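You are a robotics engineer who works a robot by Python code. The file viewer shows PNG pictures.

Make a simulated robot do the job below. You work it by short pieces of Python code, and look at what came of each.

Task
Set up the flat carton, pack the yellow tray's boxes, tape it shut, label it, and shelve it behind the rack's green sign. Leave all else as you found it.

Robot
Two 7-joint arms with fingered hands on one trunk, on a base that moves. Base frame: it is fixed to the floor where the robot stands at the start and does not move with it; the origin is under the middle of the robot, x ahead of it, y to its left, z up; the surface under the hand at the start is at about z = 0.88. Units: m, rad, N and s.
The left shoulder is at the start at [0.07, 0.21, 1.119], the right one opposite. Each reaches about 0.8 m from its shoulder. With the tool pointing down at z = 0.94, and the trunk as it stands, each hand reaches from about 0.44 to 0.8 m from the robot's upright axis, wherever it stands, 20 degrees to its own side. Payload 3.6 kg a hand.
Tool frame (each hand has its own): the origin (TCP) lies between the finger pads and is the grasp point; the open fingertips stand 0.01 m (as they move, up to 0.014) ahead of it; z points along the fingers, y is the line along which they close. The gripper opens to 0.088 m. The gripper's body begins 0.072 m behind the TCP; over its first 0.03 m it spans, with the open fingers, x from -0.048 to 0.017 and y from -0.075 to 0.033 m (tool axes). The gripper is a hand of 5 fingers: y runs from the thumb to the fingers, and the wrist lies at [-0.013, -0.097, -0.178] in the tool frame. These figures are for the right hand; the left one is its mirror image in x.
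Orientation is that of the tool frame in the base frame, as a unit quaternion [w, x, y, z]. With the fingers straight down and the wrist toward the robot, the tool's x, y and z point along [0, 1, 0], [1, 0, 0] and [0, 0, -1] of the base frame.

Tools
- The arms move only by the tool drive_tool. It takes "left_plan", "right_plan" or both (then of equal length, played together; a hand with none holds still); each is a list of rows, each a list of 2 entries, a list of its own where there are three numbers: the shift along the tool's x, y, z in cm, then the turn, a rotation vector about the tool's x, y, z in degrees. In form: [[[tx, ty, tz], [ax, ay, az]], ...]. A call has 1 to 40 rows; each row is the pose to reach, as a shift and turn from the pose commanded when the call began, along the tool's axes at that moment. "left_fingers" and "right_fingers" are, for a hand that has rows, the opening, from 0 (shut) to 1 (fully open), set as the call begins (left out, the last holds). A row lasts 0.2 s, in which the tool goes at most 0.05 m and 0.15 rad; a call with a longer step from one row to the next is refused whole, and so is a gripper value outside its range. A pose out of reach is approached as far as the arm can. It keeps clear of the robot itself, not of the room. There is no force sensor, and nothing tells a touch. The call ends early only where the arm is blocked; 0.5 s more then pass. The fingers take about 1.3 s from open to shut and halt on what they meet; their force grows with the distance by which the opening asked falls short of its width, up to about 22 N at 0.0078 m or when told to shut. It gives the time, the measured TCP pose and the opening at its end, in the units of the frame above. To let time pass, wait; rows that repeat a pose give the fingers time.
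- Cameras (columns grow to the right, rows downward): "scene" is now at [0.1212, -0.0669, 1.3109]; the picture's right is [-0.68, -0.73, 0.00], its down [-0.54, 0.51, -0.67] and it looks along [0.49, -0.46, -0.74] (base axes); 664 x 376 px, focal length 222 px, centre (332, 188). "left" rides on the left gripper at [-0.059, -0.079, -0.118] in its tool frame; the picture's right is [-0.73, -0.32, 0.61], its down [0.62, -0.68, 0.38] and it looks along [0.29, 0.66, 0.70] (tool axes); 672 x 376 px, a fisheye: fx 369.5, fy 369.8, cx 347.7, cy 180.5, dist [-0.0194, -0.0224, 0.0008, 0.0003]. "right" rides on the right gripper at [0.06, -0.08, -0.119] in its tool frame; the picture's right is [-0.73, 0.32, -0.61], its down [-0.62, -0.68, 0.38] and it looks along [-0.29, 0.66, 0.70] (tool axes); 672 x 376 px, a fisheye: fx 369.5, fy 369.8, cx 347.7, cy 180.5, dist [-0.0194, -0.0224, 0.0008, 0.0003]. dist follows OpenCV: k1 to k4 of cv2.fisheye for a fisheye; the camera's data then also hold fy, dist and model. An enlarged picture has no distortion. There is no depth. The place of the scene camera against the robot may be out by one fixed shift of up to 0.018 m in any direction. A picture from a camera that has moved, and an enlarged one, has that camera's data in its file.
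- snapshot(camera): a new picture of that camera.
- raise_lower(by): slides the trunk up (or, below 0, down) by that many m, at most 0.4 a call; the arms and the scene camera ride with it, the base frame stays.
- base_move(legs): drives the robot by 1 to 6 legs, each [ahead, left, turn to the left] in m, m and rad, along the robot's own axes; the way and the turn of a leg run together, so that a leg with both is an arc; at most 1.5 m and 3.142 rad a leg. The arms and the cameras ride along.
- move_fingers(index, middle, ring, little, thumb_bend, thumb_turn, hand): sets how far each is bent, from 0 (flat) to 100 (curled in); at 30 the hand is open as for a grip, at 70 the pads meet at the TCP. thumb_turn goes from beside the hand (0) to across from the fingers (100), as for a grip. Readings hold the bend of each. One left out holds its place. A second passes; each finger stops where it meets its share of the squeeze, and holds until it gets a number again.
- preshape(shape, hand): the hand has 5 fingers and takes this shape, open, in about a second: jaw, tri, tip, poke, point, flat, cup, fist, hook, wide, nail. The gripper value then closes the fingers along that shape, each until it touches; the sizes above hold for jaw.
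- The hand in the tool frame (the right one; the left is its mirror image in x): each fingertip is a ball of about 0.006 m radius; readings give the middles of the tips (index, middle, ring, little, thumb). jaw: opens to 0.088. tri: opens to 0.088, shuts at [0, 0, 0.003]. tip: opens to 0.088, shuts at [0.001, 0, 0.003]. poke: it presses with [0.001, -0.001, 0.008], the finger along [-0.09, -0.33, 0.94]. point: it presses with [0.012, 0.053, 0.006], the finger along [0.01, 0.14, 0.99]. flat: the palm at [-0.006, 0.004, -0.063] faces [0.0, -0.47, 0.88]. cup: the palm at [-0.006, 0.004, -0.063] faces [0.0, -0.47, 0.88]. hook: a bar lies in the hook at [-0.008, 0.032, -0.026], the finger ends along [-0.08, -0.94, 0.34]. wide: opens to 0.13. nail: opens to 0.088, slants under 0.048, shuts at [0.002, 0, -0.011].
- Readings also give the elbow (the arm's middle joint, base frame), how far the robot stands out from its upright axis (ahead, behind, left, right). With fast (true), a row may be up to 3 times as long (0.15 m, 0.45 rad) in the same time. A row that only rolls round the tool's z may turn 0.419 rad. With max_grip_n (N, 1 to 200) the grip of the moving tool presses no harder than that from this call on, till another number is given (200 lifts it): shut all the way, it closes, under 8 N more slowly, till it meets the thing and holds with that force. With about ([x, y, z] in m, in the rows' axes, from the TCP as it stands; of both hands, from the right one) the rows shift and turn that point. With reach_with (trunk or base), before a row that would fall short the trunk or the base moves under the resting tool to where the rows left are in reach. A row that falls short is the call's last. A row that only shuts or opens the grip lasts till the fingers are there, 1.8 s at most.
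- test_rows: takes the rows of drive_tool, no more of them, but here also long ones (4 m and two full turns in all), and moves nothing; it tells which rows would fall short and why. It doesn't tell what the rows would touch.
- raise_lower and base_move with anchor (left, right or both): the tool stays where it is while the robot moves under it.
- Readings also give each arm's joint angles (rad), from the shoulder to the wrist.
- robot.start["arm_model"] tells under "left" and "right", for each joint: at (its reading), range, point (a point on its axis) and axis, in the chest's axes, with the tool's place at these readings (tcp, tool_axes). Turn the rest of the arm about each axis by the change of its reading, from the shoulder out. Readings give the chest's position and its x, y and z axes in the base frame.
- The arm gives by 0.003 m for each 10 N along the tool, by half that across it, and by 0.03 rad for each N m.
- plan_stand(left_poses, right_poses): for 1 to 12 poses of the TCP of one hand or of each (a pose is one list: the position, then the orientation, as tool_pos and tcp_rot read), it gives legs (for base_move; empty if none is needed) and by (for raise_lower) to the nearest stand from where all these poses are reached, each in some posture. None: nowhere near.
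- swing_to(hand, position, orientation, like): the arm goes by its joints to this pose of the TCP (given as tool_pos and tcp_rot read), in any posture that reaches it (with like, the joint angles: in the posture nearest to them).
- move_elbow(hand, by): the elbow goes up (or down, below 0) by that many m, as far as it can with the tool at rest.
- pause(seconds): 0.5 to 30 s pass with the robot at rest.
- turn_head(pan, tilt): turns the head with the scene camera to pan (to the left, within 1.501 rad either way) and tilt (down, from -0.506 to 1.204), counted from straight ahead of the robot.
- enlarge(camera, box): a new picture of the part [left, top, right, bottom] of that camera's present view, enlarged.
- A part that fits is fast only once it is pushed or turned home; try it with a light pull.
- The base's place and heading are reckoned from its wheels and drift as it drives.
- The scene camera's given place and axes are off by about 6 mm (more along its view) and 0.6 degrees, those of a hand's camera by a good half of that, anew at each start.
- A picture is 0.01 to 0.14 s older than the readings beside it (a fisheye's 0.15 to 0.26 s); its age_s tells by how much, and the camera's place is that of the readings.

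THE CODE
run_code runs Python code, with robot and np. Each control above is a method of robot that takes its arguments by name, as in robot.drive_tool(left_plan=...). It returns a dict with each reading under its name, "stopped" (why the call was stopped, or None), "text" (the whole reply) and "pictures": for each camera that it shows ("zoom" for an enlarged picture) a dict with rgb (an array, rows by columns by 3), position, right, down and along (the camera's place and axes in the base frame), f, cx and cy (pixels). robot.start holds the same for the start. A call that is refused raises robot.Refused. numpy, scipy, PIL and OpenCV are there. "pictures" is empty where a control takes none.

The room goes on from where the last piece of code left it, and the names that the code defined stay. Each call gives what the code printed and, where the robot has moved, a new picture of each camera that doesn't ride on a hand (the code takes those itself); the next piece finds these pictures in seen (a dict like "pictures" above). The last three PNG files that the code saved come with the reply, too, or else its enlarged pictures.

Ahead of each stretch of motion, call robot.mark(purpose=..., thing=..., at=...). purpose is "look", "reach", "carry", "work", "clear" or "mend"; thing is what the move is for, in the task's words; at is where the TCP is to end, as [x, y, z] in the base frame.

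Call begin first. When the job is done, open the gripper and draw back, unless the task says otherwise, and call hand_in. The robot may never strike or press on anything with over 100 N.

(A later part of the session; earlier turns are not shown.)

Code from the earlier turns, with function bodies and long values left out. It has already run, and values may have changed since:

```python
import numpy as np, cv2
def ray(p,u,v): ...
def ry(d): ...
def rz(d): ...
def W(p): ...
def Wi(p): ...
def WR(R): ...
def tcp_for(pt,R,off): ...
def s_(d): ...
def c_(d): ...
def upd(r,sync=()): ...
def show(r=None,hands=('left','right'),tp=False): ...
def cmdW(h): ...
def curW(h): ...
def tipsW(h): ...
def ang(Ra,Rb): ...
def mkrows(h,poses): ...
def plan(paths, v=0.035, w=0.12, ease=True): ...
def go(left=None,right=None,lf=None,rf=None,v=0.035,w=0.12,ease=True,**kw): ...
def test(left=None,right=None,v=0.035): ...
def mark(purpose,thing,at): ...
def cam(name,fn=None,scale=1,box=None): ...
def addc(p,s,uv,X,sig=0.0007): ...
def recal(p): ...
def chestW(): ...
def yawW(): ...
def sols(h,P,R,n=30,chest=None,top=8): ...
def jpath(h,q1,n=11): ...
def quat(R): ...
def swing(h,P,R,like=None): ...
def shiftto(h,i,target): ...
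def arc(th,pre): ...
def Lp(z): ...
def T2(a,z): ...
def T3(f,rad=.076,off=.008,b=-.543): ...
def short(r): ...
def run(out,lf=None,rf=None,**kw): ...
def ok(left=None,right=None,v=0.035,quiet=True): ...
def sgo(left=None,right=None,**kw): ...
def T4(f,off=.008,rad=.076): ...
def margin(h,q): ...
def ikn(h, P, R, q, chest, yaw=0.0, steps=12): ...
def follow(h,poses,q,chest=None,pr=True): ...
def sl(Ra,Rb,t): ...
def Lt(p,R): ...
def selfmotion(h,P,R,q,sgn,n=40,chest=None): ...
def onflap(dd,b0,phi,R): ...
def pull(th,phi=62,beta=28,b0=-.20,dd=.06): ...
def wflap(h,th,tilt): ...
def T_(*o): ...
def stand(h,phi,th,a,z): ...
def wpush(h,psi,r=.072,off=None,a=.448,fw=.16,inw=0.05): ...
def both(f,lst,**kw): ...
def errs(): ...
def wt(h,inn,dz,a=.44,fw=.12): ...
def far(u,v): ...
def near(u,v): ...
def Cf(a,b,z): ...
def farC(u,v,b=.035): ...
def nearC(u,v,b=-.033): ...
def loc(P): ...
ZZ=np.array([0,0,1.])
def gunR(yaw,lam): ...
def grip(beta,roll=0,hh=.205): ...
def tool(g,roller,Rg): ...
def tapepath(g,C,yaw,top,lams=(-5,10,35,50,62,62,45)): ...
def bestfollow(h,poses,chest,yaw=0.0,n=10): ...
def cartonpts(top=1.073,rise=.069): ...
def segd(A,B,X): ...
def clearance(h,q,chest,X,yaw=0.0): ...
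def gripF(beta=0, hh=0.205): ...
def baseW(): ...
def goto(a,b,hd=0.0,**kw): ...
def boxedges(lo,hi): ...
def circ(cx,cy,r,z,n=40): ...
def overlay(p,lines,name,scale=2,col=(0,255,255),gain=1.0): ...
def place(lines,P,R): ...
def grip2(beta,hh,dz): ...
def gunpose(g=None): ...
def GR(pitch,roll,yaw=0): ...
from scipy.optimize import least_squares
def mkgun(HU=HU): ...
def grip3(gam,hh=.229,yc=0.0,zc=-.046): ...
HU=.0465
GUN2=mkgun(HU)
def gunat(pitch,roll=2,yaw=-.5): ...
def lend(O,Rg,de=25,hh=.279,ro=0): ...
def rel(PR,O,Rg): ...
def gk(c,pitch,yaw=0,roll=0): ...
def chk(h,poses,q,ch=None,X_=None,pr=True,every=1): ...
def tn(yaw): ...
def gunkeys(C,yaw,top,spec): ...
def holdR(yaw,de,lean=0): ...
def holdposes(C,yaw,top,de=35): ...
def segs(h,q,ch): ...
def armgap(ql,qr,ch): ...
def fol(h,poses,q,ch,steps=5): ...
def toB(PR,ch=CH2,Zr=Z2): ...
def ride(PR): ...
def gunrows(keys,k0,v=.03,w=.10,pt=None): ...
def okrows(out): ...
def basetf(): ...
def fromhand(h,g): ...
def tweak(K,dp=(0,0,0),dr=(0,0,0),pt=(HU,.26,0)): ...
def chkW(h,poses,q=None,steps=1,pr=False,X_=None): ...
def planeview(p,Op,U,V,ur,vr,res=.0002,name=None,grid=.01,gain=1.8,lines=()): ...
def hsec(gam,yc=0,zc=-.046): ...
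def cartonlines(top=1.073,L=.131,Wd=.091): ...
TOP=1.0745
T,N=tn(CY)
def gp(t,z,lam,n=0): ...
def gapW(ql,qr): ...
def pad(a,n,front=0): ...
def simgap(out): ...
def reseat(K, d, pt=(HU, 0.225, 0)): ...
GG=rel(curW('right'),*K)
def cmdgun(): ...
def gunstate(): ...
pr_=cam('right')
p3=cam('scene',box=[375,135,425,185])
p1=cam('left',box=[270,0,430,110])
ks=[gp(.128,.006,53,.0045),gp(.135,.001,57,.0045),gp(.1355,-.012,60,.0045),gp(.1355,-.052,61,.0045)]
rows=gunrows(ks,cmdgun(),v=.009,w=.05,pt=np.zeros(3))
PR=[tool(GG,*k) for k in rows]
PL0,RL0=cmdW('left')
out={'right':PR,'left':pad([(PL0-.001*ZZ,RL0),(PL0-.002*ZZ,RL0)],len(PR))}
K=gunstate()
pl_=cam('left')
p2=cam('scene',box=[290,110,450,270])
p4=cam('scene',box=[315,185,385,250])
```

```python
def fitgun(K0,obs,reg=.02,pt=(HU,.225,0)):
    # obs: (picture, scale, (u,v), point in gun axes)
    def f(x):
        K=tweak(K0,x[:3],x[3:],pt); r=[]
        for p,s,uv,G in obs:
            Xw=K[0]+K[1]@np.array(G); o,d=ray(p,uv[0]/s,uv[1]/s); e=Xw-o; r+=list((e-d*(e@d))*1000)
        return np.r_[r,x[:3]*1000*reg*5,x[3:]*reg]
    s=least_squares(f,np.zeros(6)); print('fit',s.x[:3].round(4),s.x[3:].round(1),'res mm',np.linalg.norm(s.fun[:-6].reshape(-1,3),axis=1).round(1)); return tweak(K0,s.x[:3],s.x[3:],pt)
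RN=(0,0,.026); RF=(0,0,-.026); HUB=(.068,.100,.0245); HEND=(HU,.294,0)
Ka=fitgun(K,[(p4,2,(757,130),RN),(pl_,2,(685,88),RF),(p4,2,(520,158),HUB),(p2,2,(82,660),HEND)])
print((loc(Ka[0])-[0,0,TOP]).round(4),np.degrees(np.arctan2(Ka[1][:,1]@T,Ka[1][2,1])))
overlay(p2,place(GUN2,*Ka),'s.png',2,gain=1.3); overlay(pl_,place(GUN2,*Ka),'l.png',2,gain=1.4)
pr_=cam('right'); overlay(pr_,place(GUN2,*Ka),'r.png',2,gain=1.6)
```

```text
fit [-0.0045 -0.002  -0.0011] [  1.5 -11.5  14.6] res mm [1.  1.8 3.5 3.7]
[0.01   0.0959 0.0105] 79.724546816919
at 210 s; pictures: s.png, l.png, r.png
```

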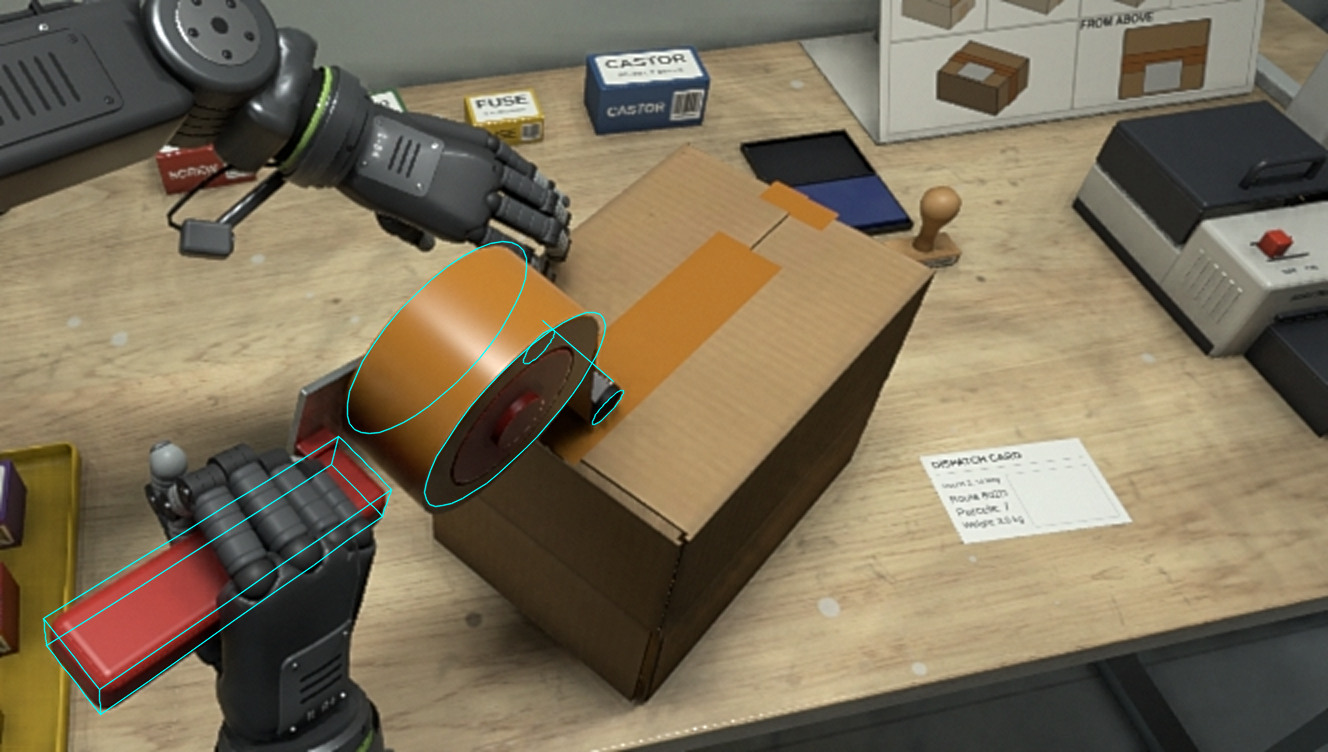

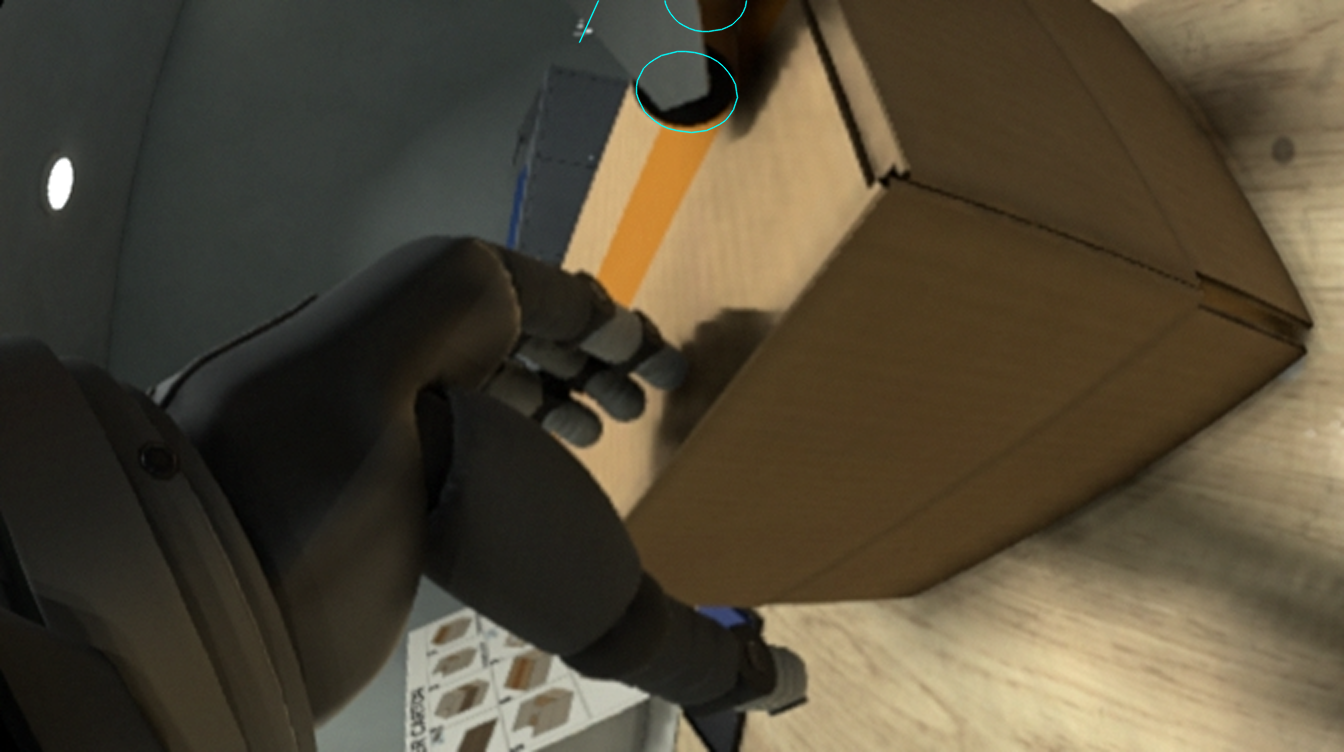

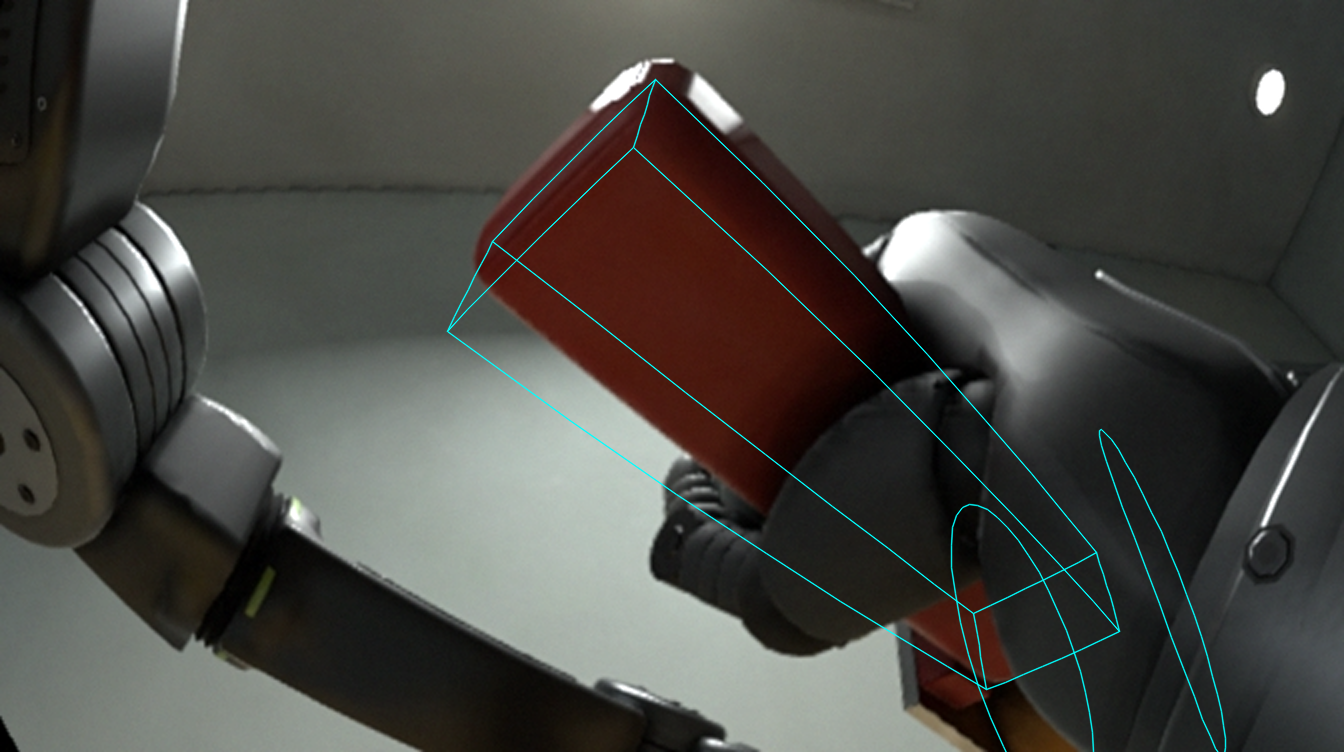

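```python
rows=gunrows([gp(.126,-.012,54,.003)],cmdgun(),v=.013,w=.05,pt=np.zeros(3)); PR=[tool(GG,*k) for k in rows]
mark('mend','tape gun',PR[-1][0]); run({'right':PR})
show(hands=('right',)); K=gunstate()
pl_=cam('left'); p2=cam('scene',box=[260,120,430,260]); pr_=cam('right')
overlay(p2,place(GUN2,*K),'s.png',2,gain=1.3); overlay(pl_,place(GUN2,*K),'l.png',2,gain=1.4); overlay(pr_,place(GUN2,*K),'r.png',2,gain=1.6)
```

```text
t 211.5 stopped None base [-0.0931, -0.3309, -0.268] chest [-0.0712 -0.337   1.3278]
right W [ 0.3313 -0.3235  1.2548] err mm [-1.1 -1.9 -0.6] deg [-0.2  0.2 -0.1] w 0.0124 bend [90.0, 91.0, 90.0, 82.0, 83.0, 100.0] q [0.349, 0.103, -1.243, 1.894, -2.023, -1.164, 2.457] elb [ 0.06 -0.59  1.04]
roller n,t,z [-0.0003  0.1249 -0.0122] cmd [ 0.003  0.126 -0.012] lam 54.1 rot err n,t,z [-0.05  0.33 -0.07] bend [90.0, 91.0, 90.0, 82.0, 83.0, 100.0]
at 212 s; pictures: scene, s.png, l.png, r.png
```

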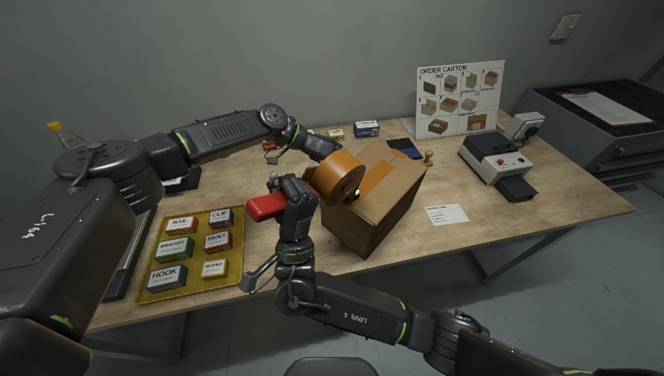

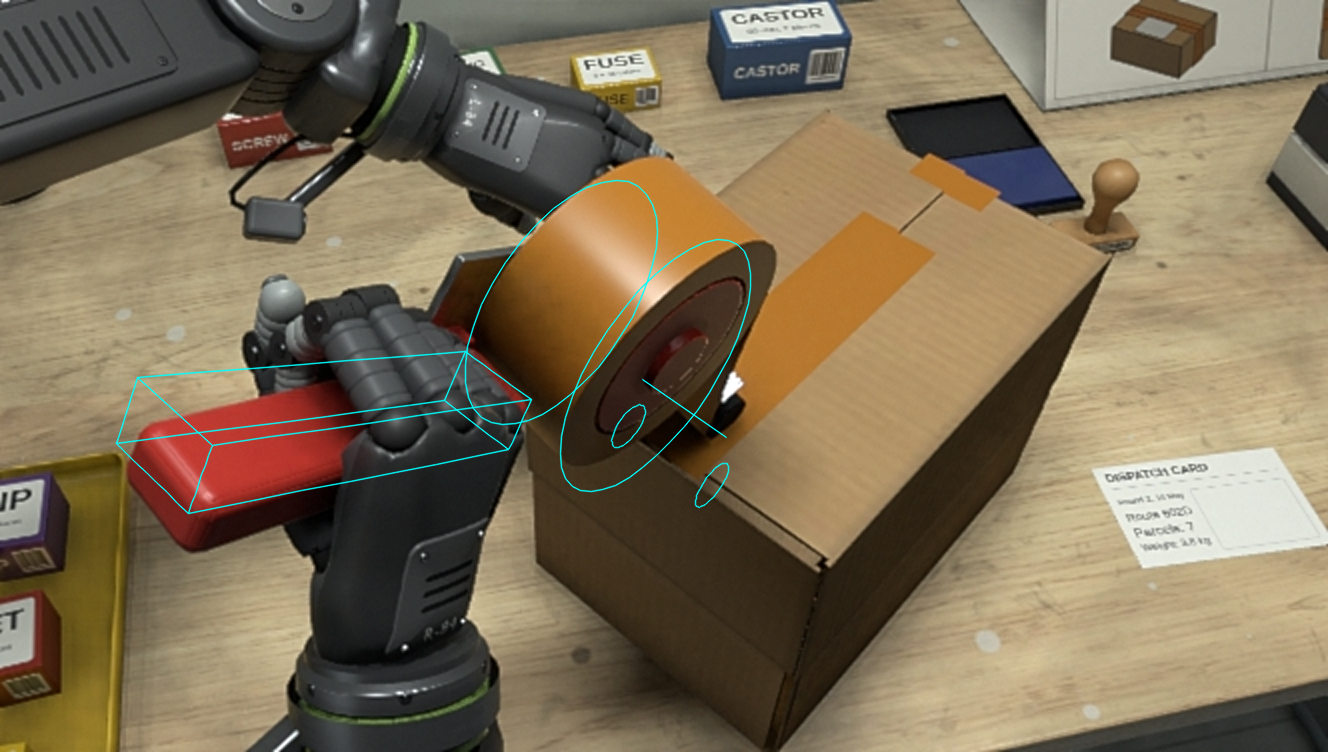

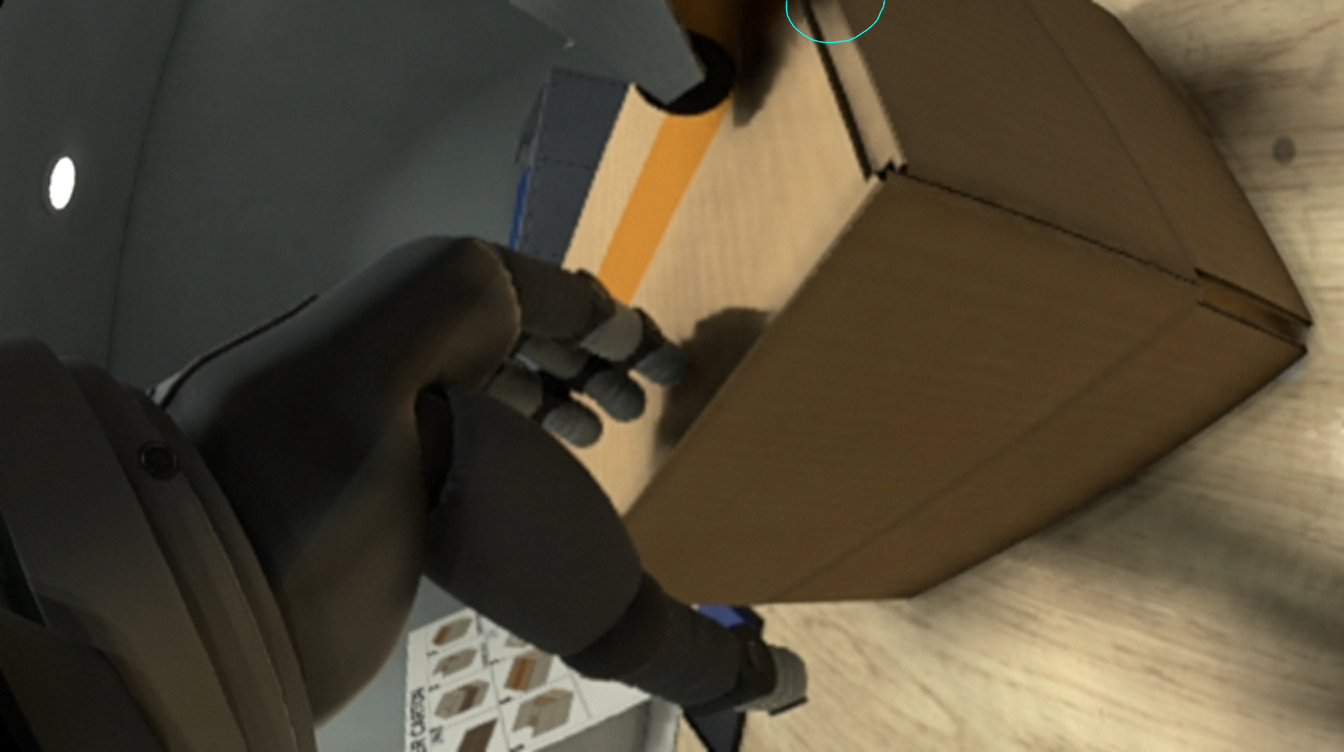

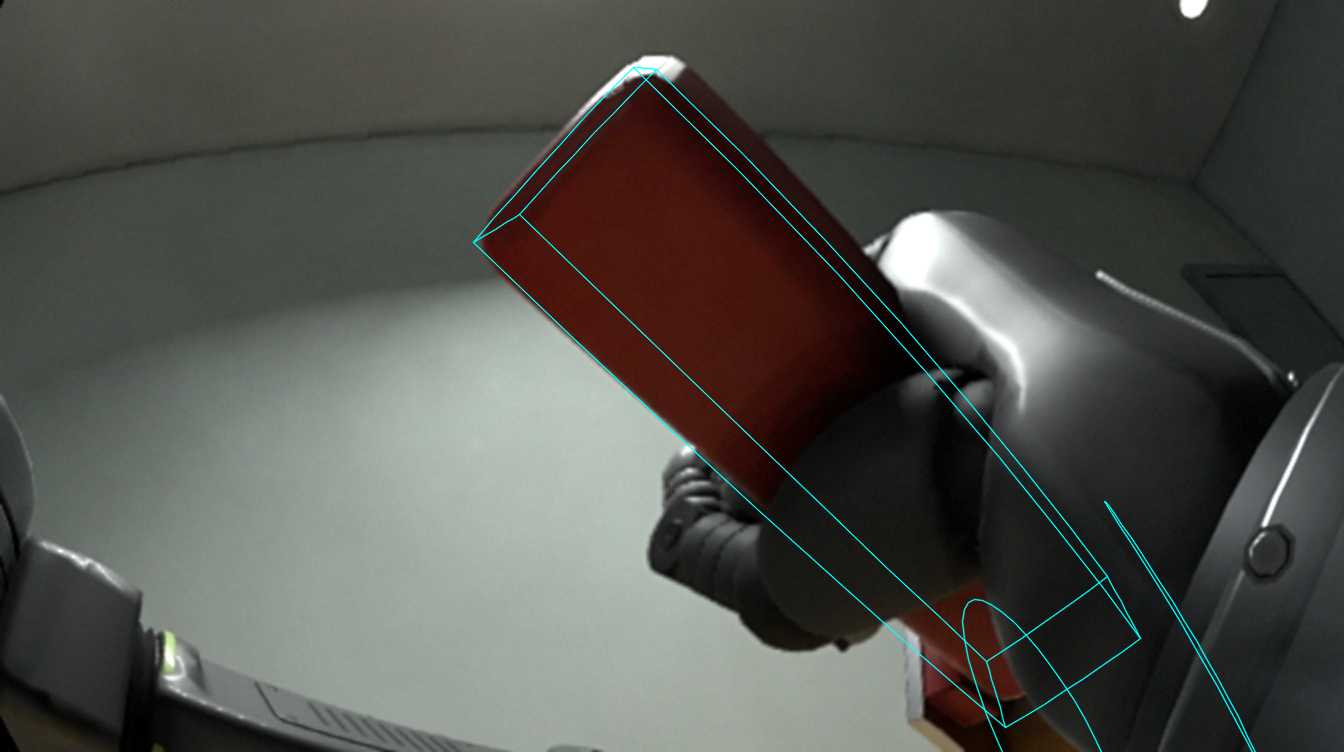

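```python
p4=cam('scene',box=[310,140,390,220]); p1=cam('left',box=[240,0,400,110]); 
Kb=fitgun(K,[(p2,2,(731,417),RN),(pl_,2,(685,75),RF),(p2,2,(678,352),HUB),(p2,2,(166,487),HEND)])
overlay(p4,place(GUN2,*Kb),'s.png',2,gain=1.5); overlay(p1,place(GUN2,*Kb),'l.png',1.5,gain=1.6); overlay(p2,place(GUN2,*Kb),'s2.png',2,gain=1.3)
def desc(K): print('roller n,t,z',(loc(K[0])-[0,0,TOP]).round(4),'lam %.1f'%np.degrees(np.arctan2(K[1][:,1]@T,K[1][2,1])),'side n,t,z',np.array([K[1][:,2]@N,K[1][:,2]@T,K[1][2,2]]).round(3))
desc(Kb)
```

```text
fit [-0.002  -0.0018  0.0018] [  1.3 -11.3   8.8] res mm [1.  0.5 1.7 1. ]
roller n,t,z [0.0088 0.1    0.0118] lam 62.9 side n,t,z [-0.981  0.085 -0.173]
at 212 s; pictures: s.png, l.png, s2.png
```

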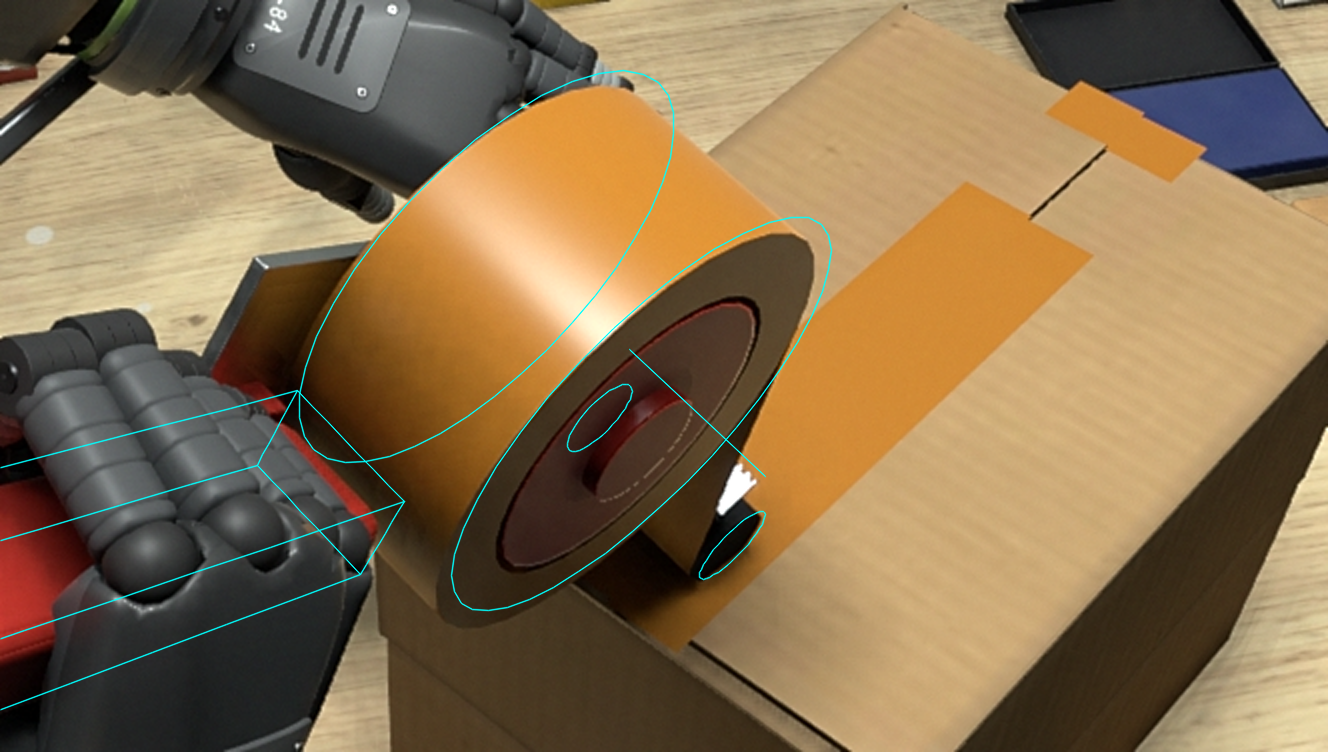

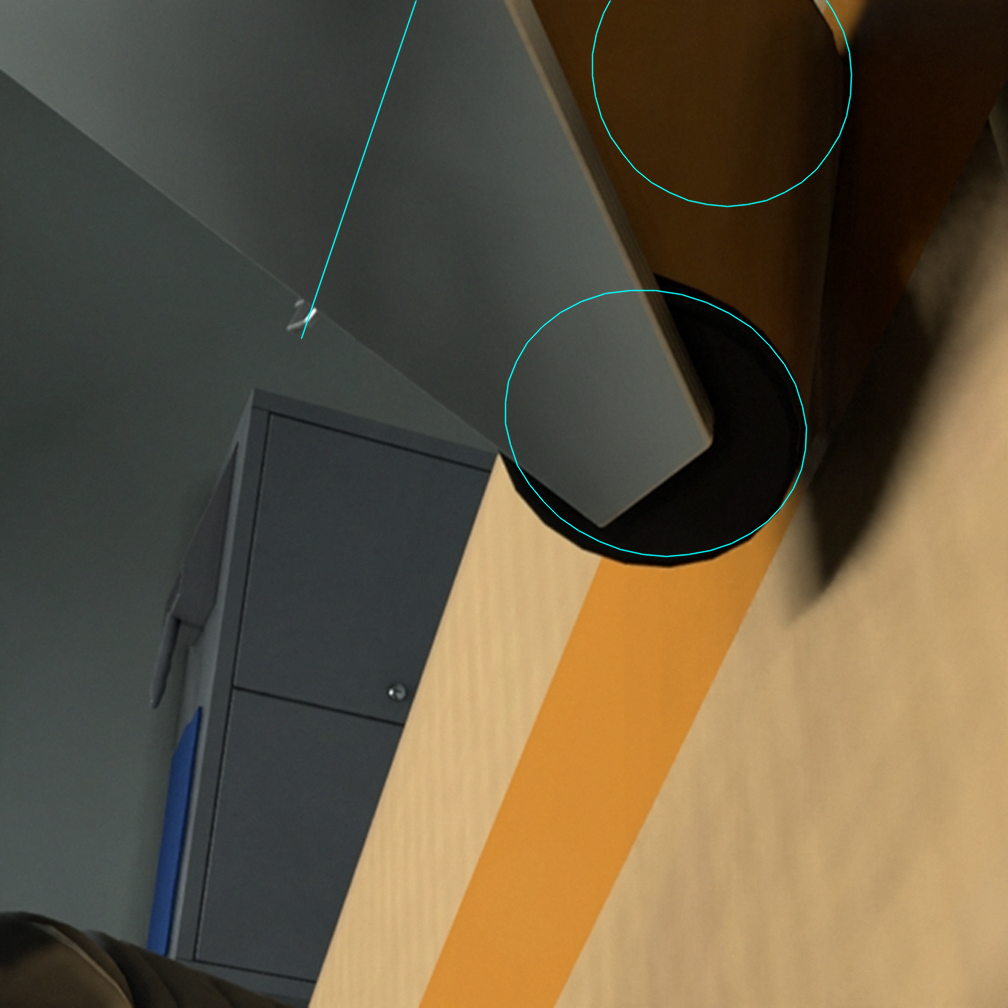

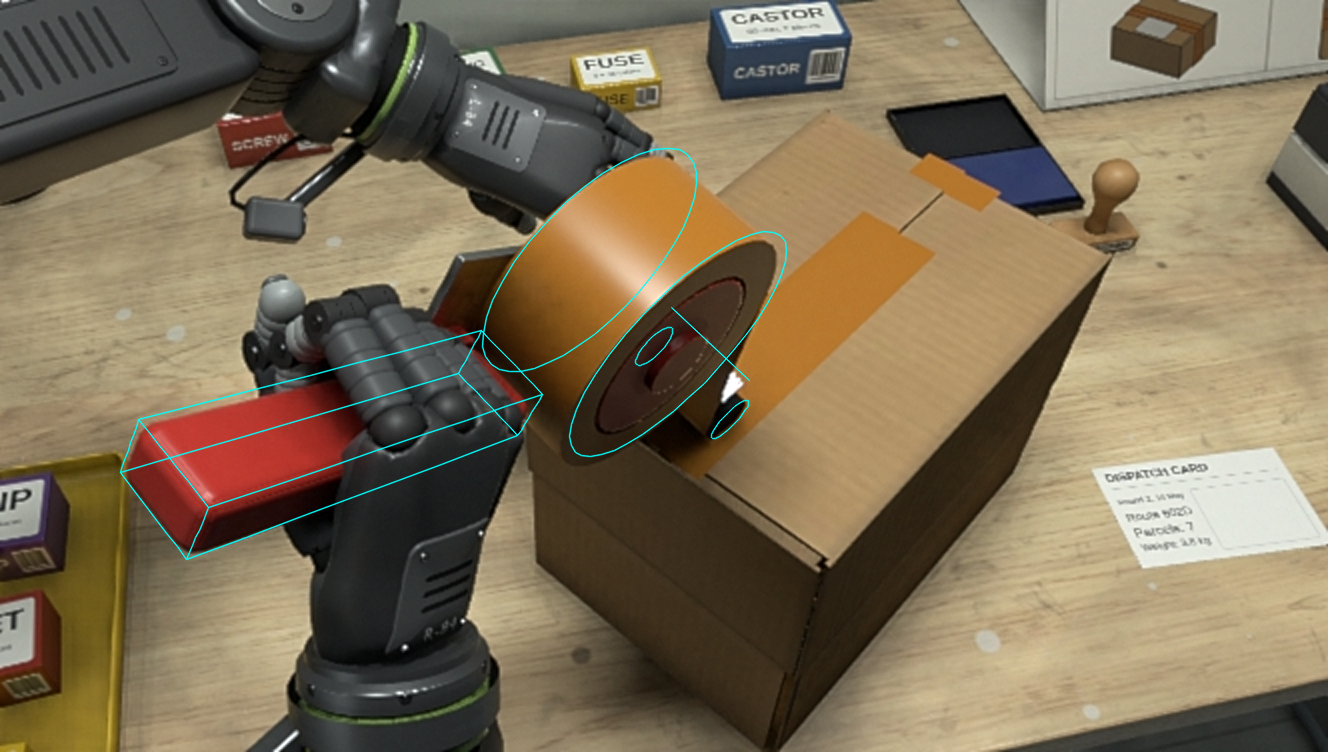

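```python
Kb=(Kb[0]+.002*ZZ,Kb[1]); GG=rel(curW('right'),*Kb); print(GG)
ks=[gp(.112,.0105,60,.004),gp(.132,.009,60,.003),gp(.146,.0065,60,.003),gp(.139,.000,61,.003),gp(.136,-.007,61,.003)]
rows=gunrows(ks,cmdgun(),v=.008,w=.06,pt=np.zeros(3)); PR=[tool(GG,*k) for k in rows]
ext=[tool(GG,*gp(.136,-.05,61,.003)),tool(GG,*gp(.138,-.05,50,.003)),tool(GG,*gp(.138,-.05,35,.003))]
print(chkW('right',PR[-1:]+ext,pr=True,X_=cartonpts(1.075,0))[:2])
assert okrows({'right':PR+ext})
mark('work','tape',PR[-1][0]); run({'right':PR})
show(hands=('right',)); K=gunstate()
pl_=cam('left'); p2=cam('scene',box=[260,130,430,270]); 
overlay(p2,place(GUN2,*K)+cartonlines(),'s.png',2,gain=1.3); overlay(pl_,place(GUN2,*K),'l.png',2,gain=1.4)
p4=cam('scene',box=[315,185,385,250]); overlay(p4,place(GUN2,*K),'s2.png',2,gain=1.8)
```

```text
(array([ 0.0624,  0.2271, -0.0492]), array([[ 0.047 ,  0.9632,  0.2647],
       [ 0.9981, -0.035 , -0.05  ],
       [-0.0389,  0.2666, -0.963 ]]))
   r [ 0.21  0.08 -1.23  1.96 -1.96 -0.98  2.36] 0.44 elb [ 0.02 -0.57  1.03] [0.217, 0.163, 0.175, 0.272]
   r [ 0.15  0.09 -1.21  1.84 -2.1  -1.02  2.53] 0.4 elb [ 0.01 -0.57  1.03] [0.234, 0.168, 0.153, 0.261]
   r [ 0.1   0.05 -1.11  1.97 -1.92 -0.94  2.46] 0.45 elb [-0.   -0.55  1.02] [0.241, 0.166, 0.146, 0.253]
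   r [ 0.11 -0.01 -0.98  2.1  -1.56 -0.91  2.3 ] 0.39 elb [ 0.01 -0.54  1.03] [0.232, 0.152, 0.136, 0.241]
(0.39, 0.136)
t 214.3 stopped None base [-0.0931, -0.3309, -0.268] chest [-0.0716 -0.3373  1.328 ]
right W [ 0.3184 -0.2933  1.2311] err mm [ 0.8 -2.3 -1.1] deg [ 0.4  0.2 -0.2] w 0.0121 bend [90.0, 91.0, 91.0, 84.0, 83.0, 100.0] q [0.264, 0.099, -1.274, 1.958, -1.911, -1.038, 2.334] elb [ 0.04 -0.58  1.03]
roller n,t,z [ 0.0021  0.1352 -0.0096] cmd [ 0.003  0.136 -0.007] lam 60.5 rot err n,t,z [ 0.48 -0.1  -0.2 ] bend [90.0, 91.0, 91.0, 84.0, 83.0, 100.0]
at 214 s; pictures: scene, s.png, l.png, s2.png
```

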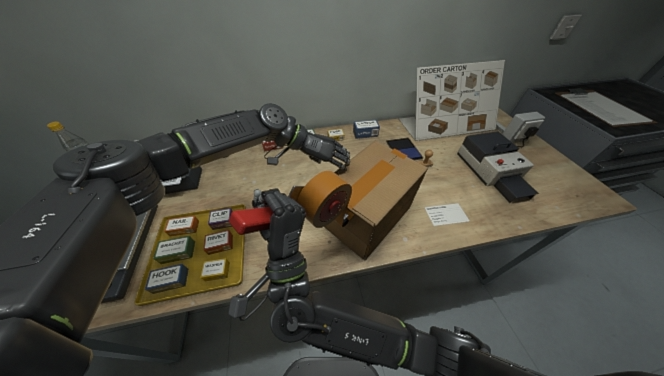

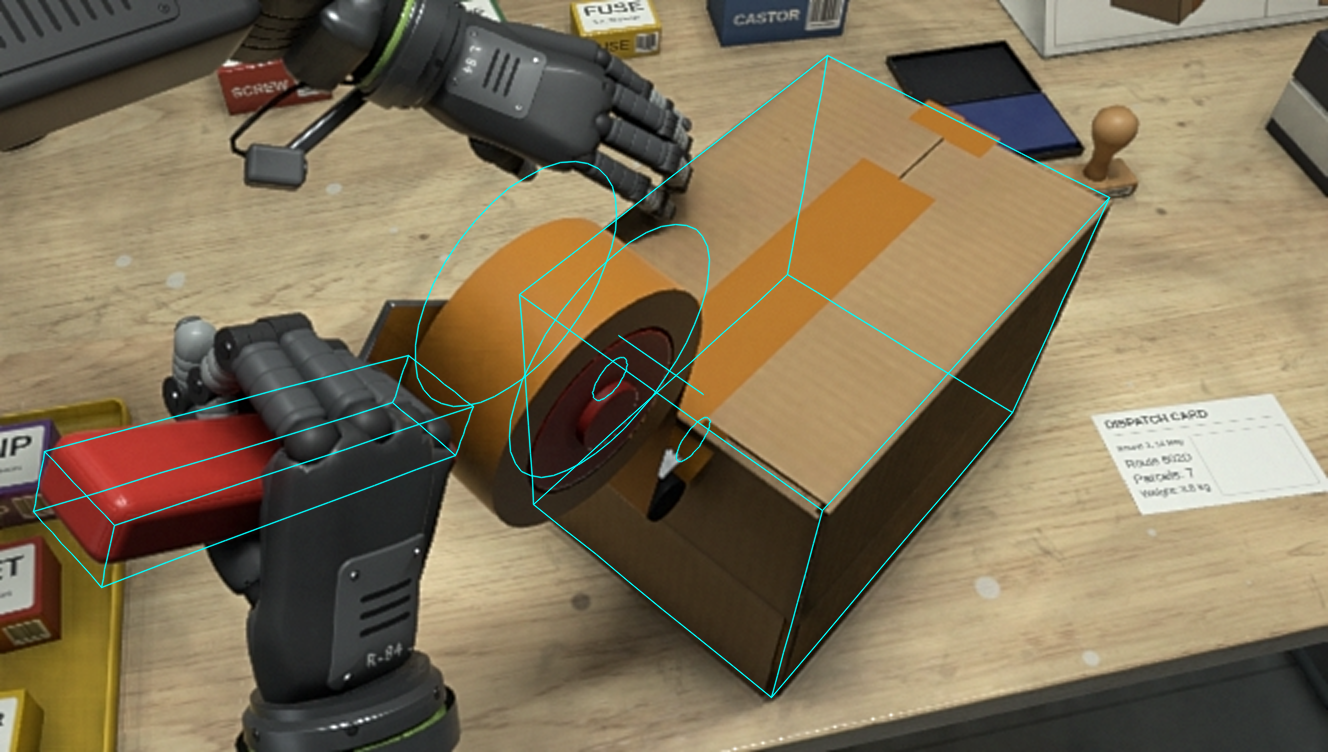

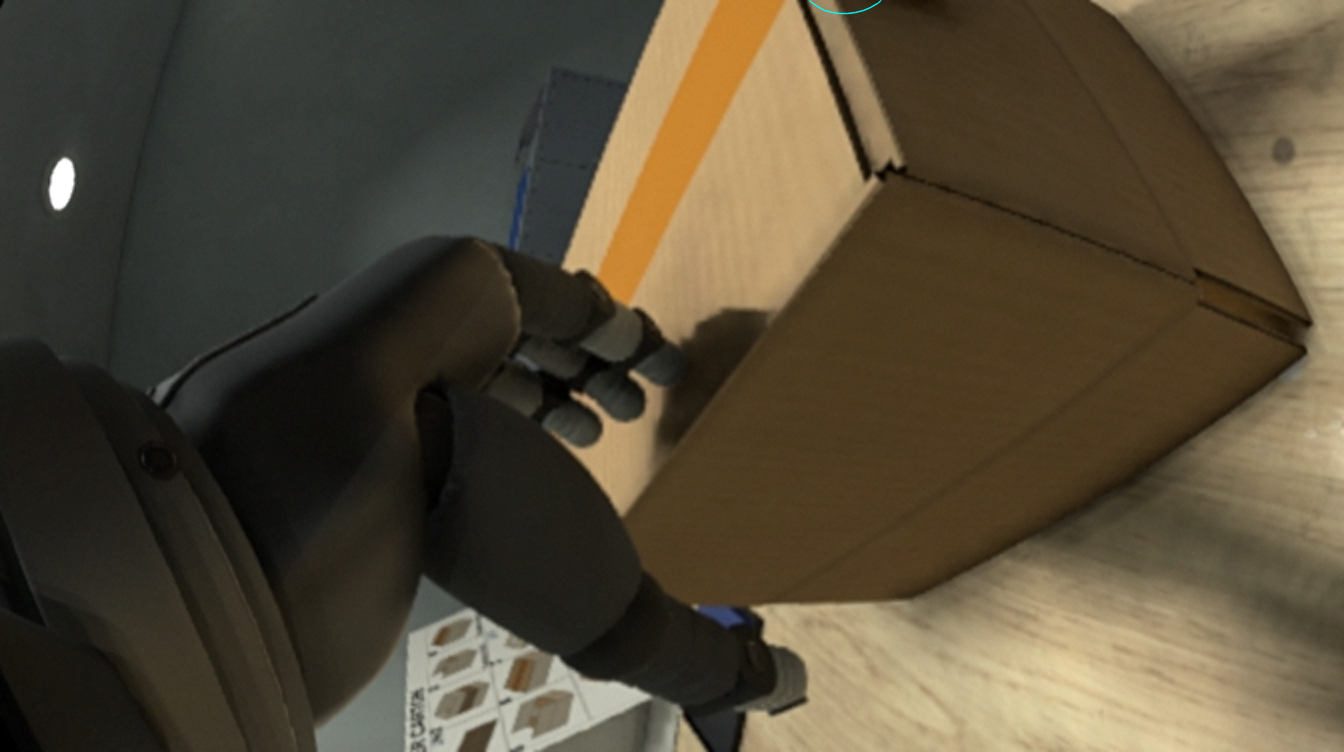

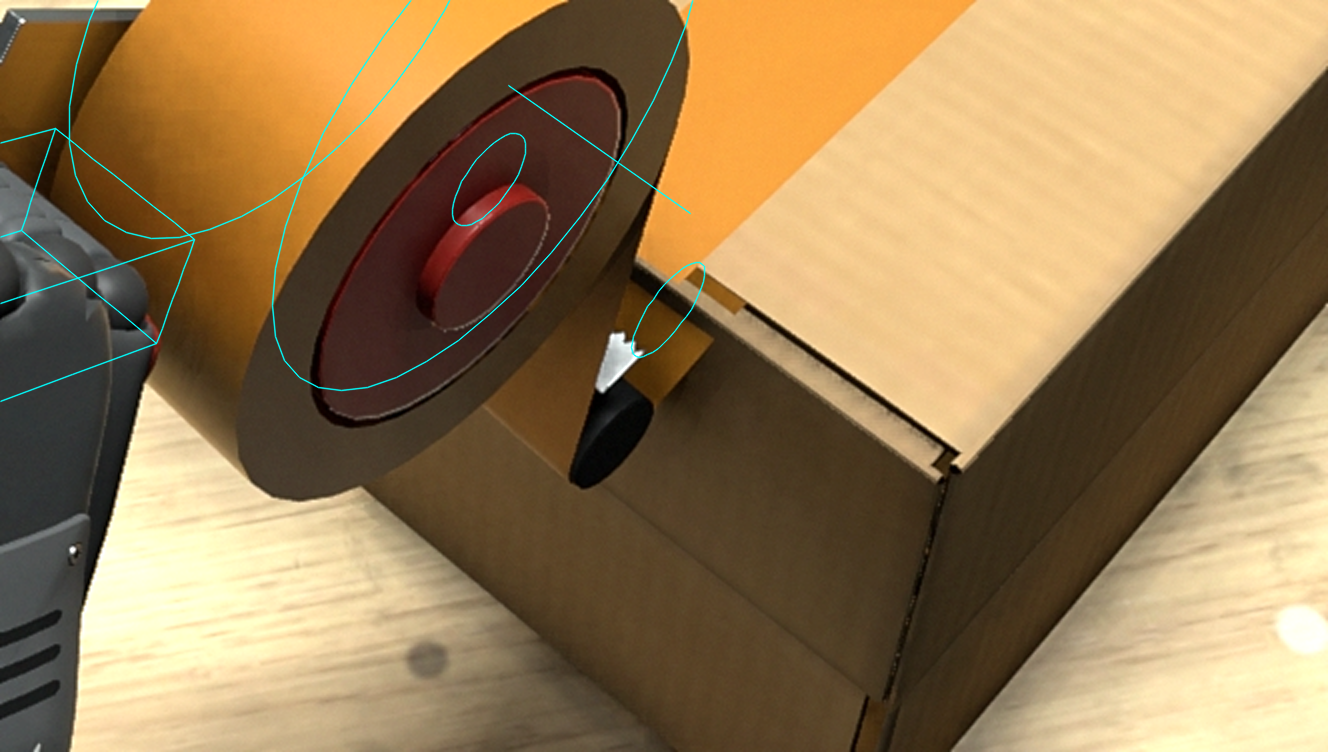

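```python
Kc=fitgun(K,[(p4,2,(616,442),RN),(p4,2,(470,247),HUB),(p2,2,(75,500),HEND),(p4,2,(641,353),(.0268,.009,.025))],reg=.15)
desc(Kc); overlay(p4,place(GUN2,*Kc),'s2.png',2,gain=1.8); overlay(p2,place(GUN2,*Kc),'s.png',2,gain=1.3)
pr_=cam('right'); overlay(pr_,place(GUN2,*Kc),'r.png',2,gain=1.6)
```

```text
fit [-0.0029  0.0008  0.0006] [-1.7 -2.6 -6.9] res mm [1.9 3.2 0.9 0.5]
roller n,t,z [-0.0024  0.1569 -0.0314] lam 53.6 side n,t,z [-0.998  0.053 -0.023]
at 214 s; pictures: s2.png, s.png, r.png
```

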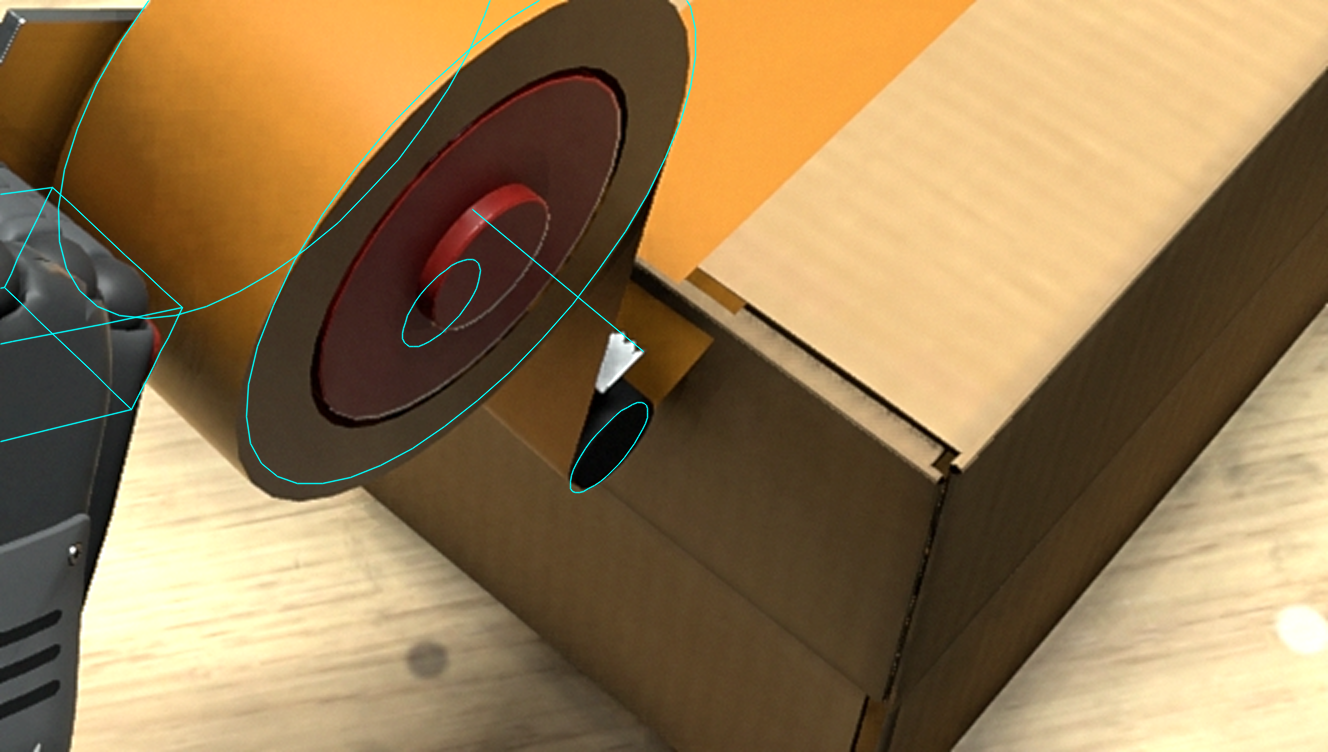

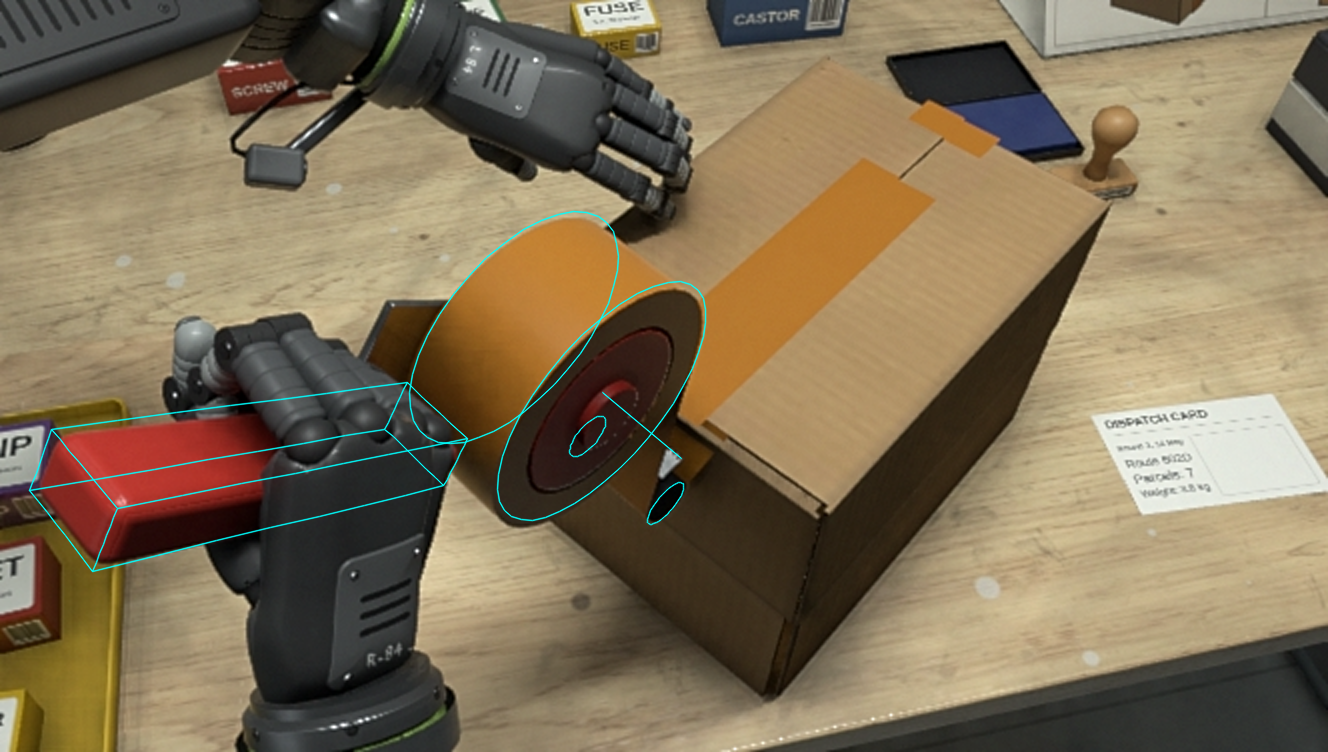

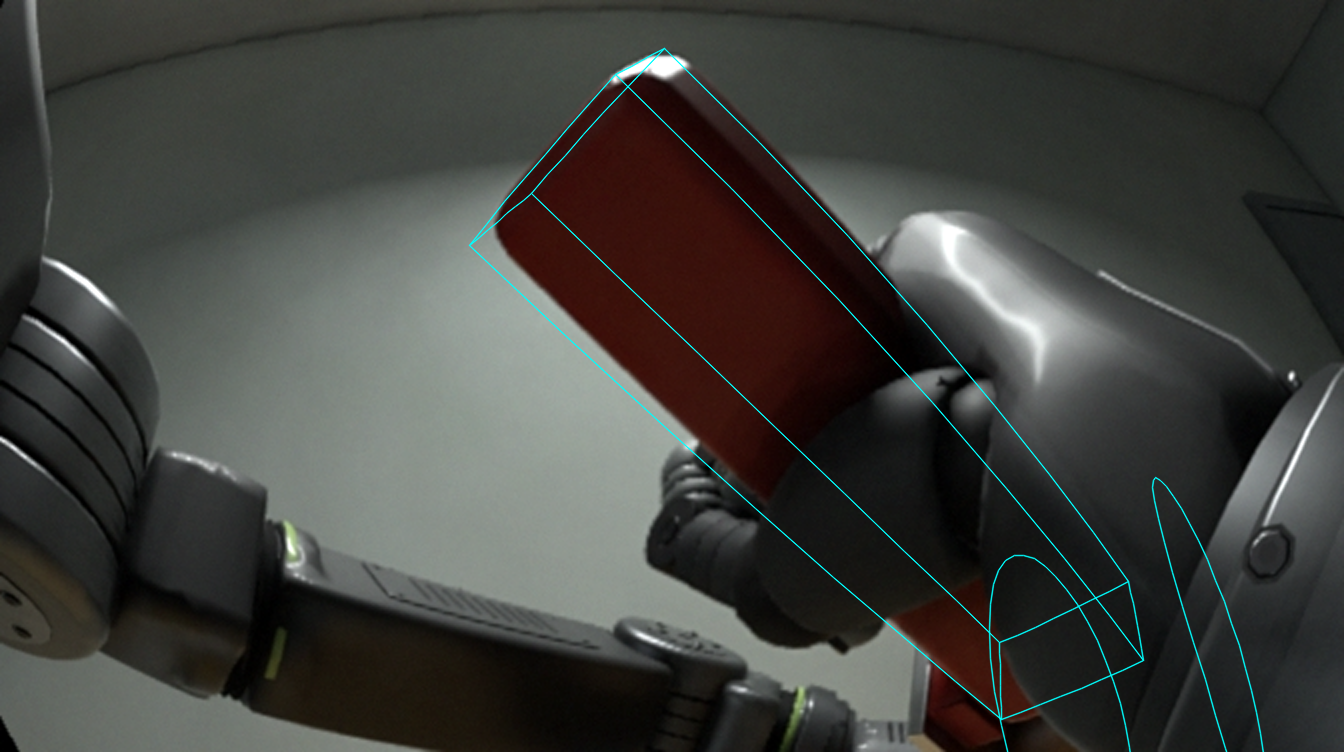

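```python
Kc=(Kc[0]+.001*T-.001*N,Kc[1]); GG=rel(curW('right'),*Kc)
ks=[gp(.152,-.005,63,.002),gp(.144,-.002,65,.002),gp(.138,-.004,65,.002)]
rows=gunrows(ks,cmdgun(),v=.009,w=.06,pt=np.zeros(3)); PR=[tool(GG,*k) for k in rows]
ext=[tool(GG,*gp(.138,-.055,65,.002)),tool(GG,*gp(.138,-.055,50,.002)),tool(GG,*gp(.138,-.055,35,.002))]
assert okrows({'right':PR+ext})
mark('work','tape',PR[-1][0]); run({'right':PR})
show(); K=gunstate()
pl_=cam('left'); p2=cam('scene',box=[260,130,430,270]); 
overlay(p2,place(GUN2,*K)+cartonlines(),'s.png',2,gain=1.3); overlay(pl_,place(GUN2,*K),'l.png',2,gain=1.4)
p4=cam('scene',box=[315,185,385,250]); overlay(p4,place(GUN2,*K),'s2.png',2,gain=1.8)
```

```text
t 216.2 stopped None base [-0.0932, -0.3309, -0.268] chest [-0.0731 -0.3353  1.328 ]
left W [ 0.5183 -0.4609  1.0771] err mm [ 2.7 -1.   5.6] deg [-1.4  0.8  0.4] w 0.0722 bend [37.0, 37.0, 37.0, 37.0, 38.0, 98.0] q [1.391, 0.433, -1.621, 1.143, 2.367, -0.845, -1.885] elb [ 0.34 -0.11  1.28]
right W [ 0.3085 -0.2777  1.2242] err mm [-1.6  0.7 -0.5] deg [ 0.4  0.5 -0.3] w 0.0121 bend [90.0, 91.0, 91.0, 85.0, 82.0, 100.0] q [0.326, 0.164, -1.318, 1.953, -1.963, -0.969, 2.318] elb [ 0.05 -0.6   1.04]
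roller n,t,z [-0.0003  0.1414 -0.0062] cmd [ 0.002  0.138 -0.004] lam 64.4 rot err n,t,z [ 0.61  0.23 -0.26] bend [90.0, 91.0, 91.0, 85.0, 82.0, 100.0]
at 216 s; pictures: scene, s.png, l.png, s2.png
```

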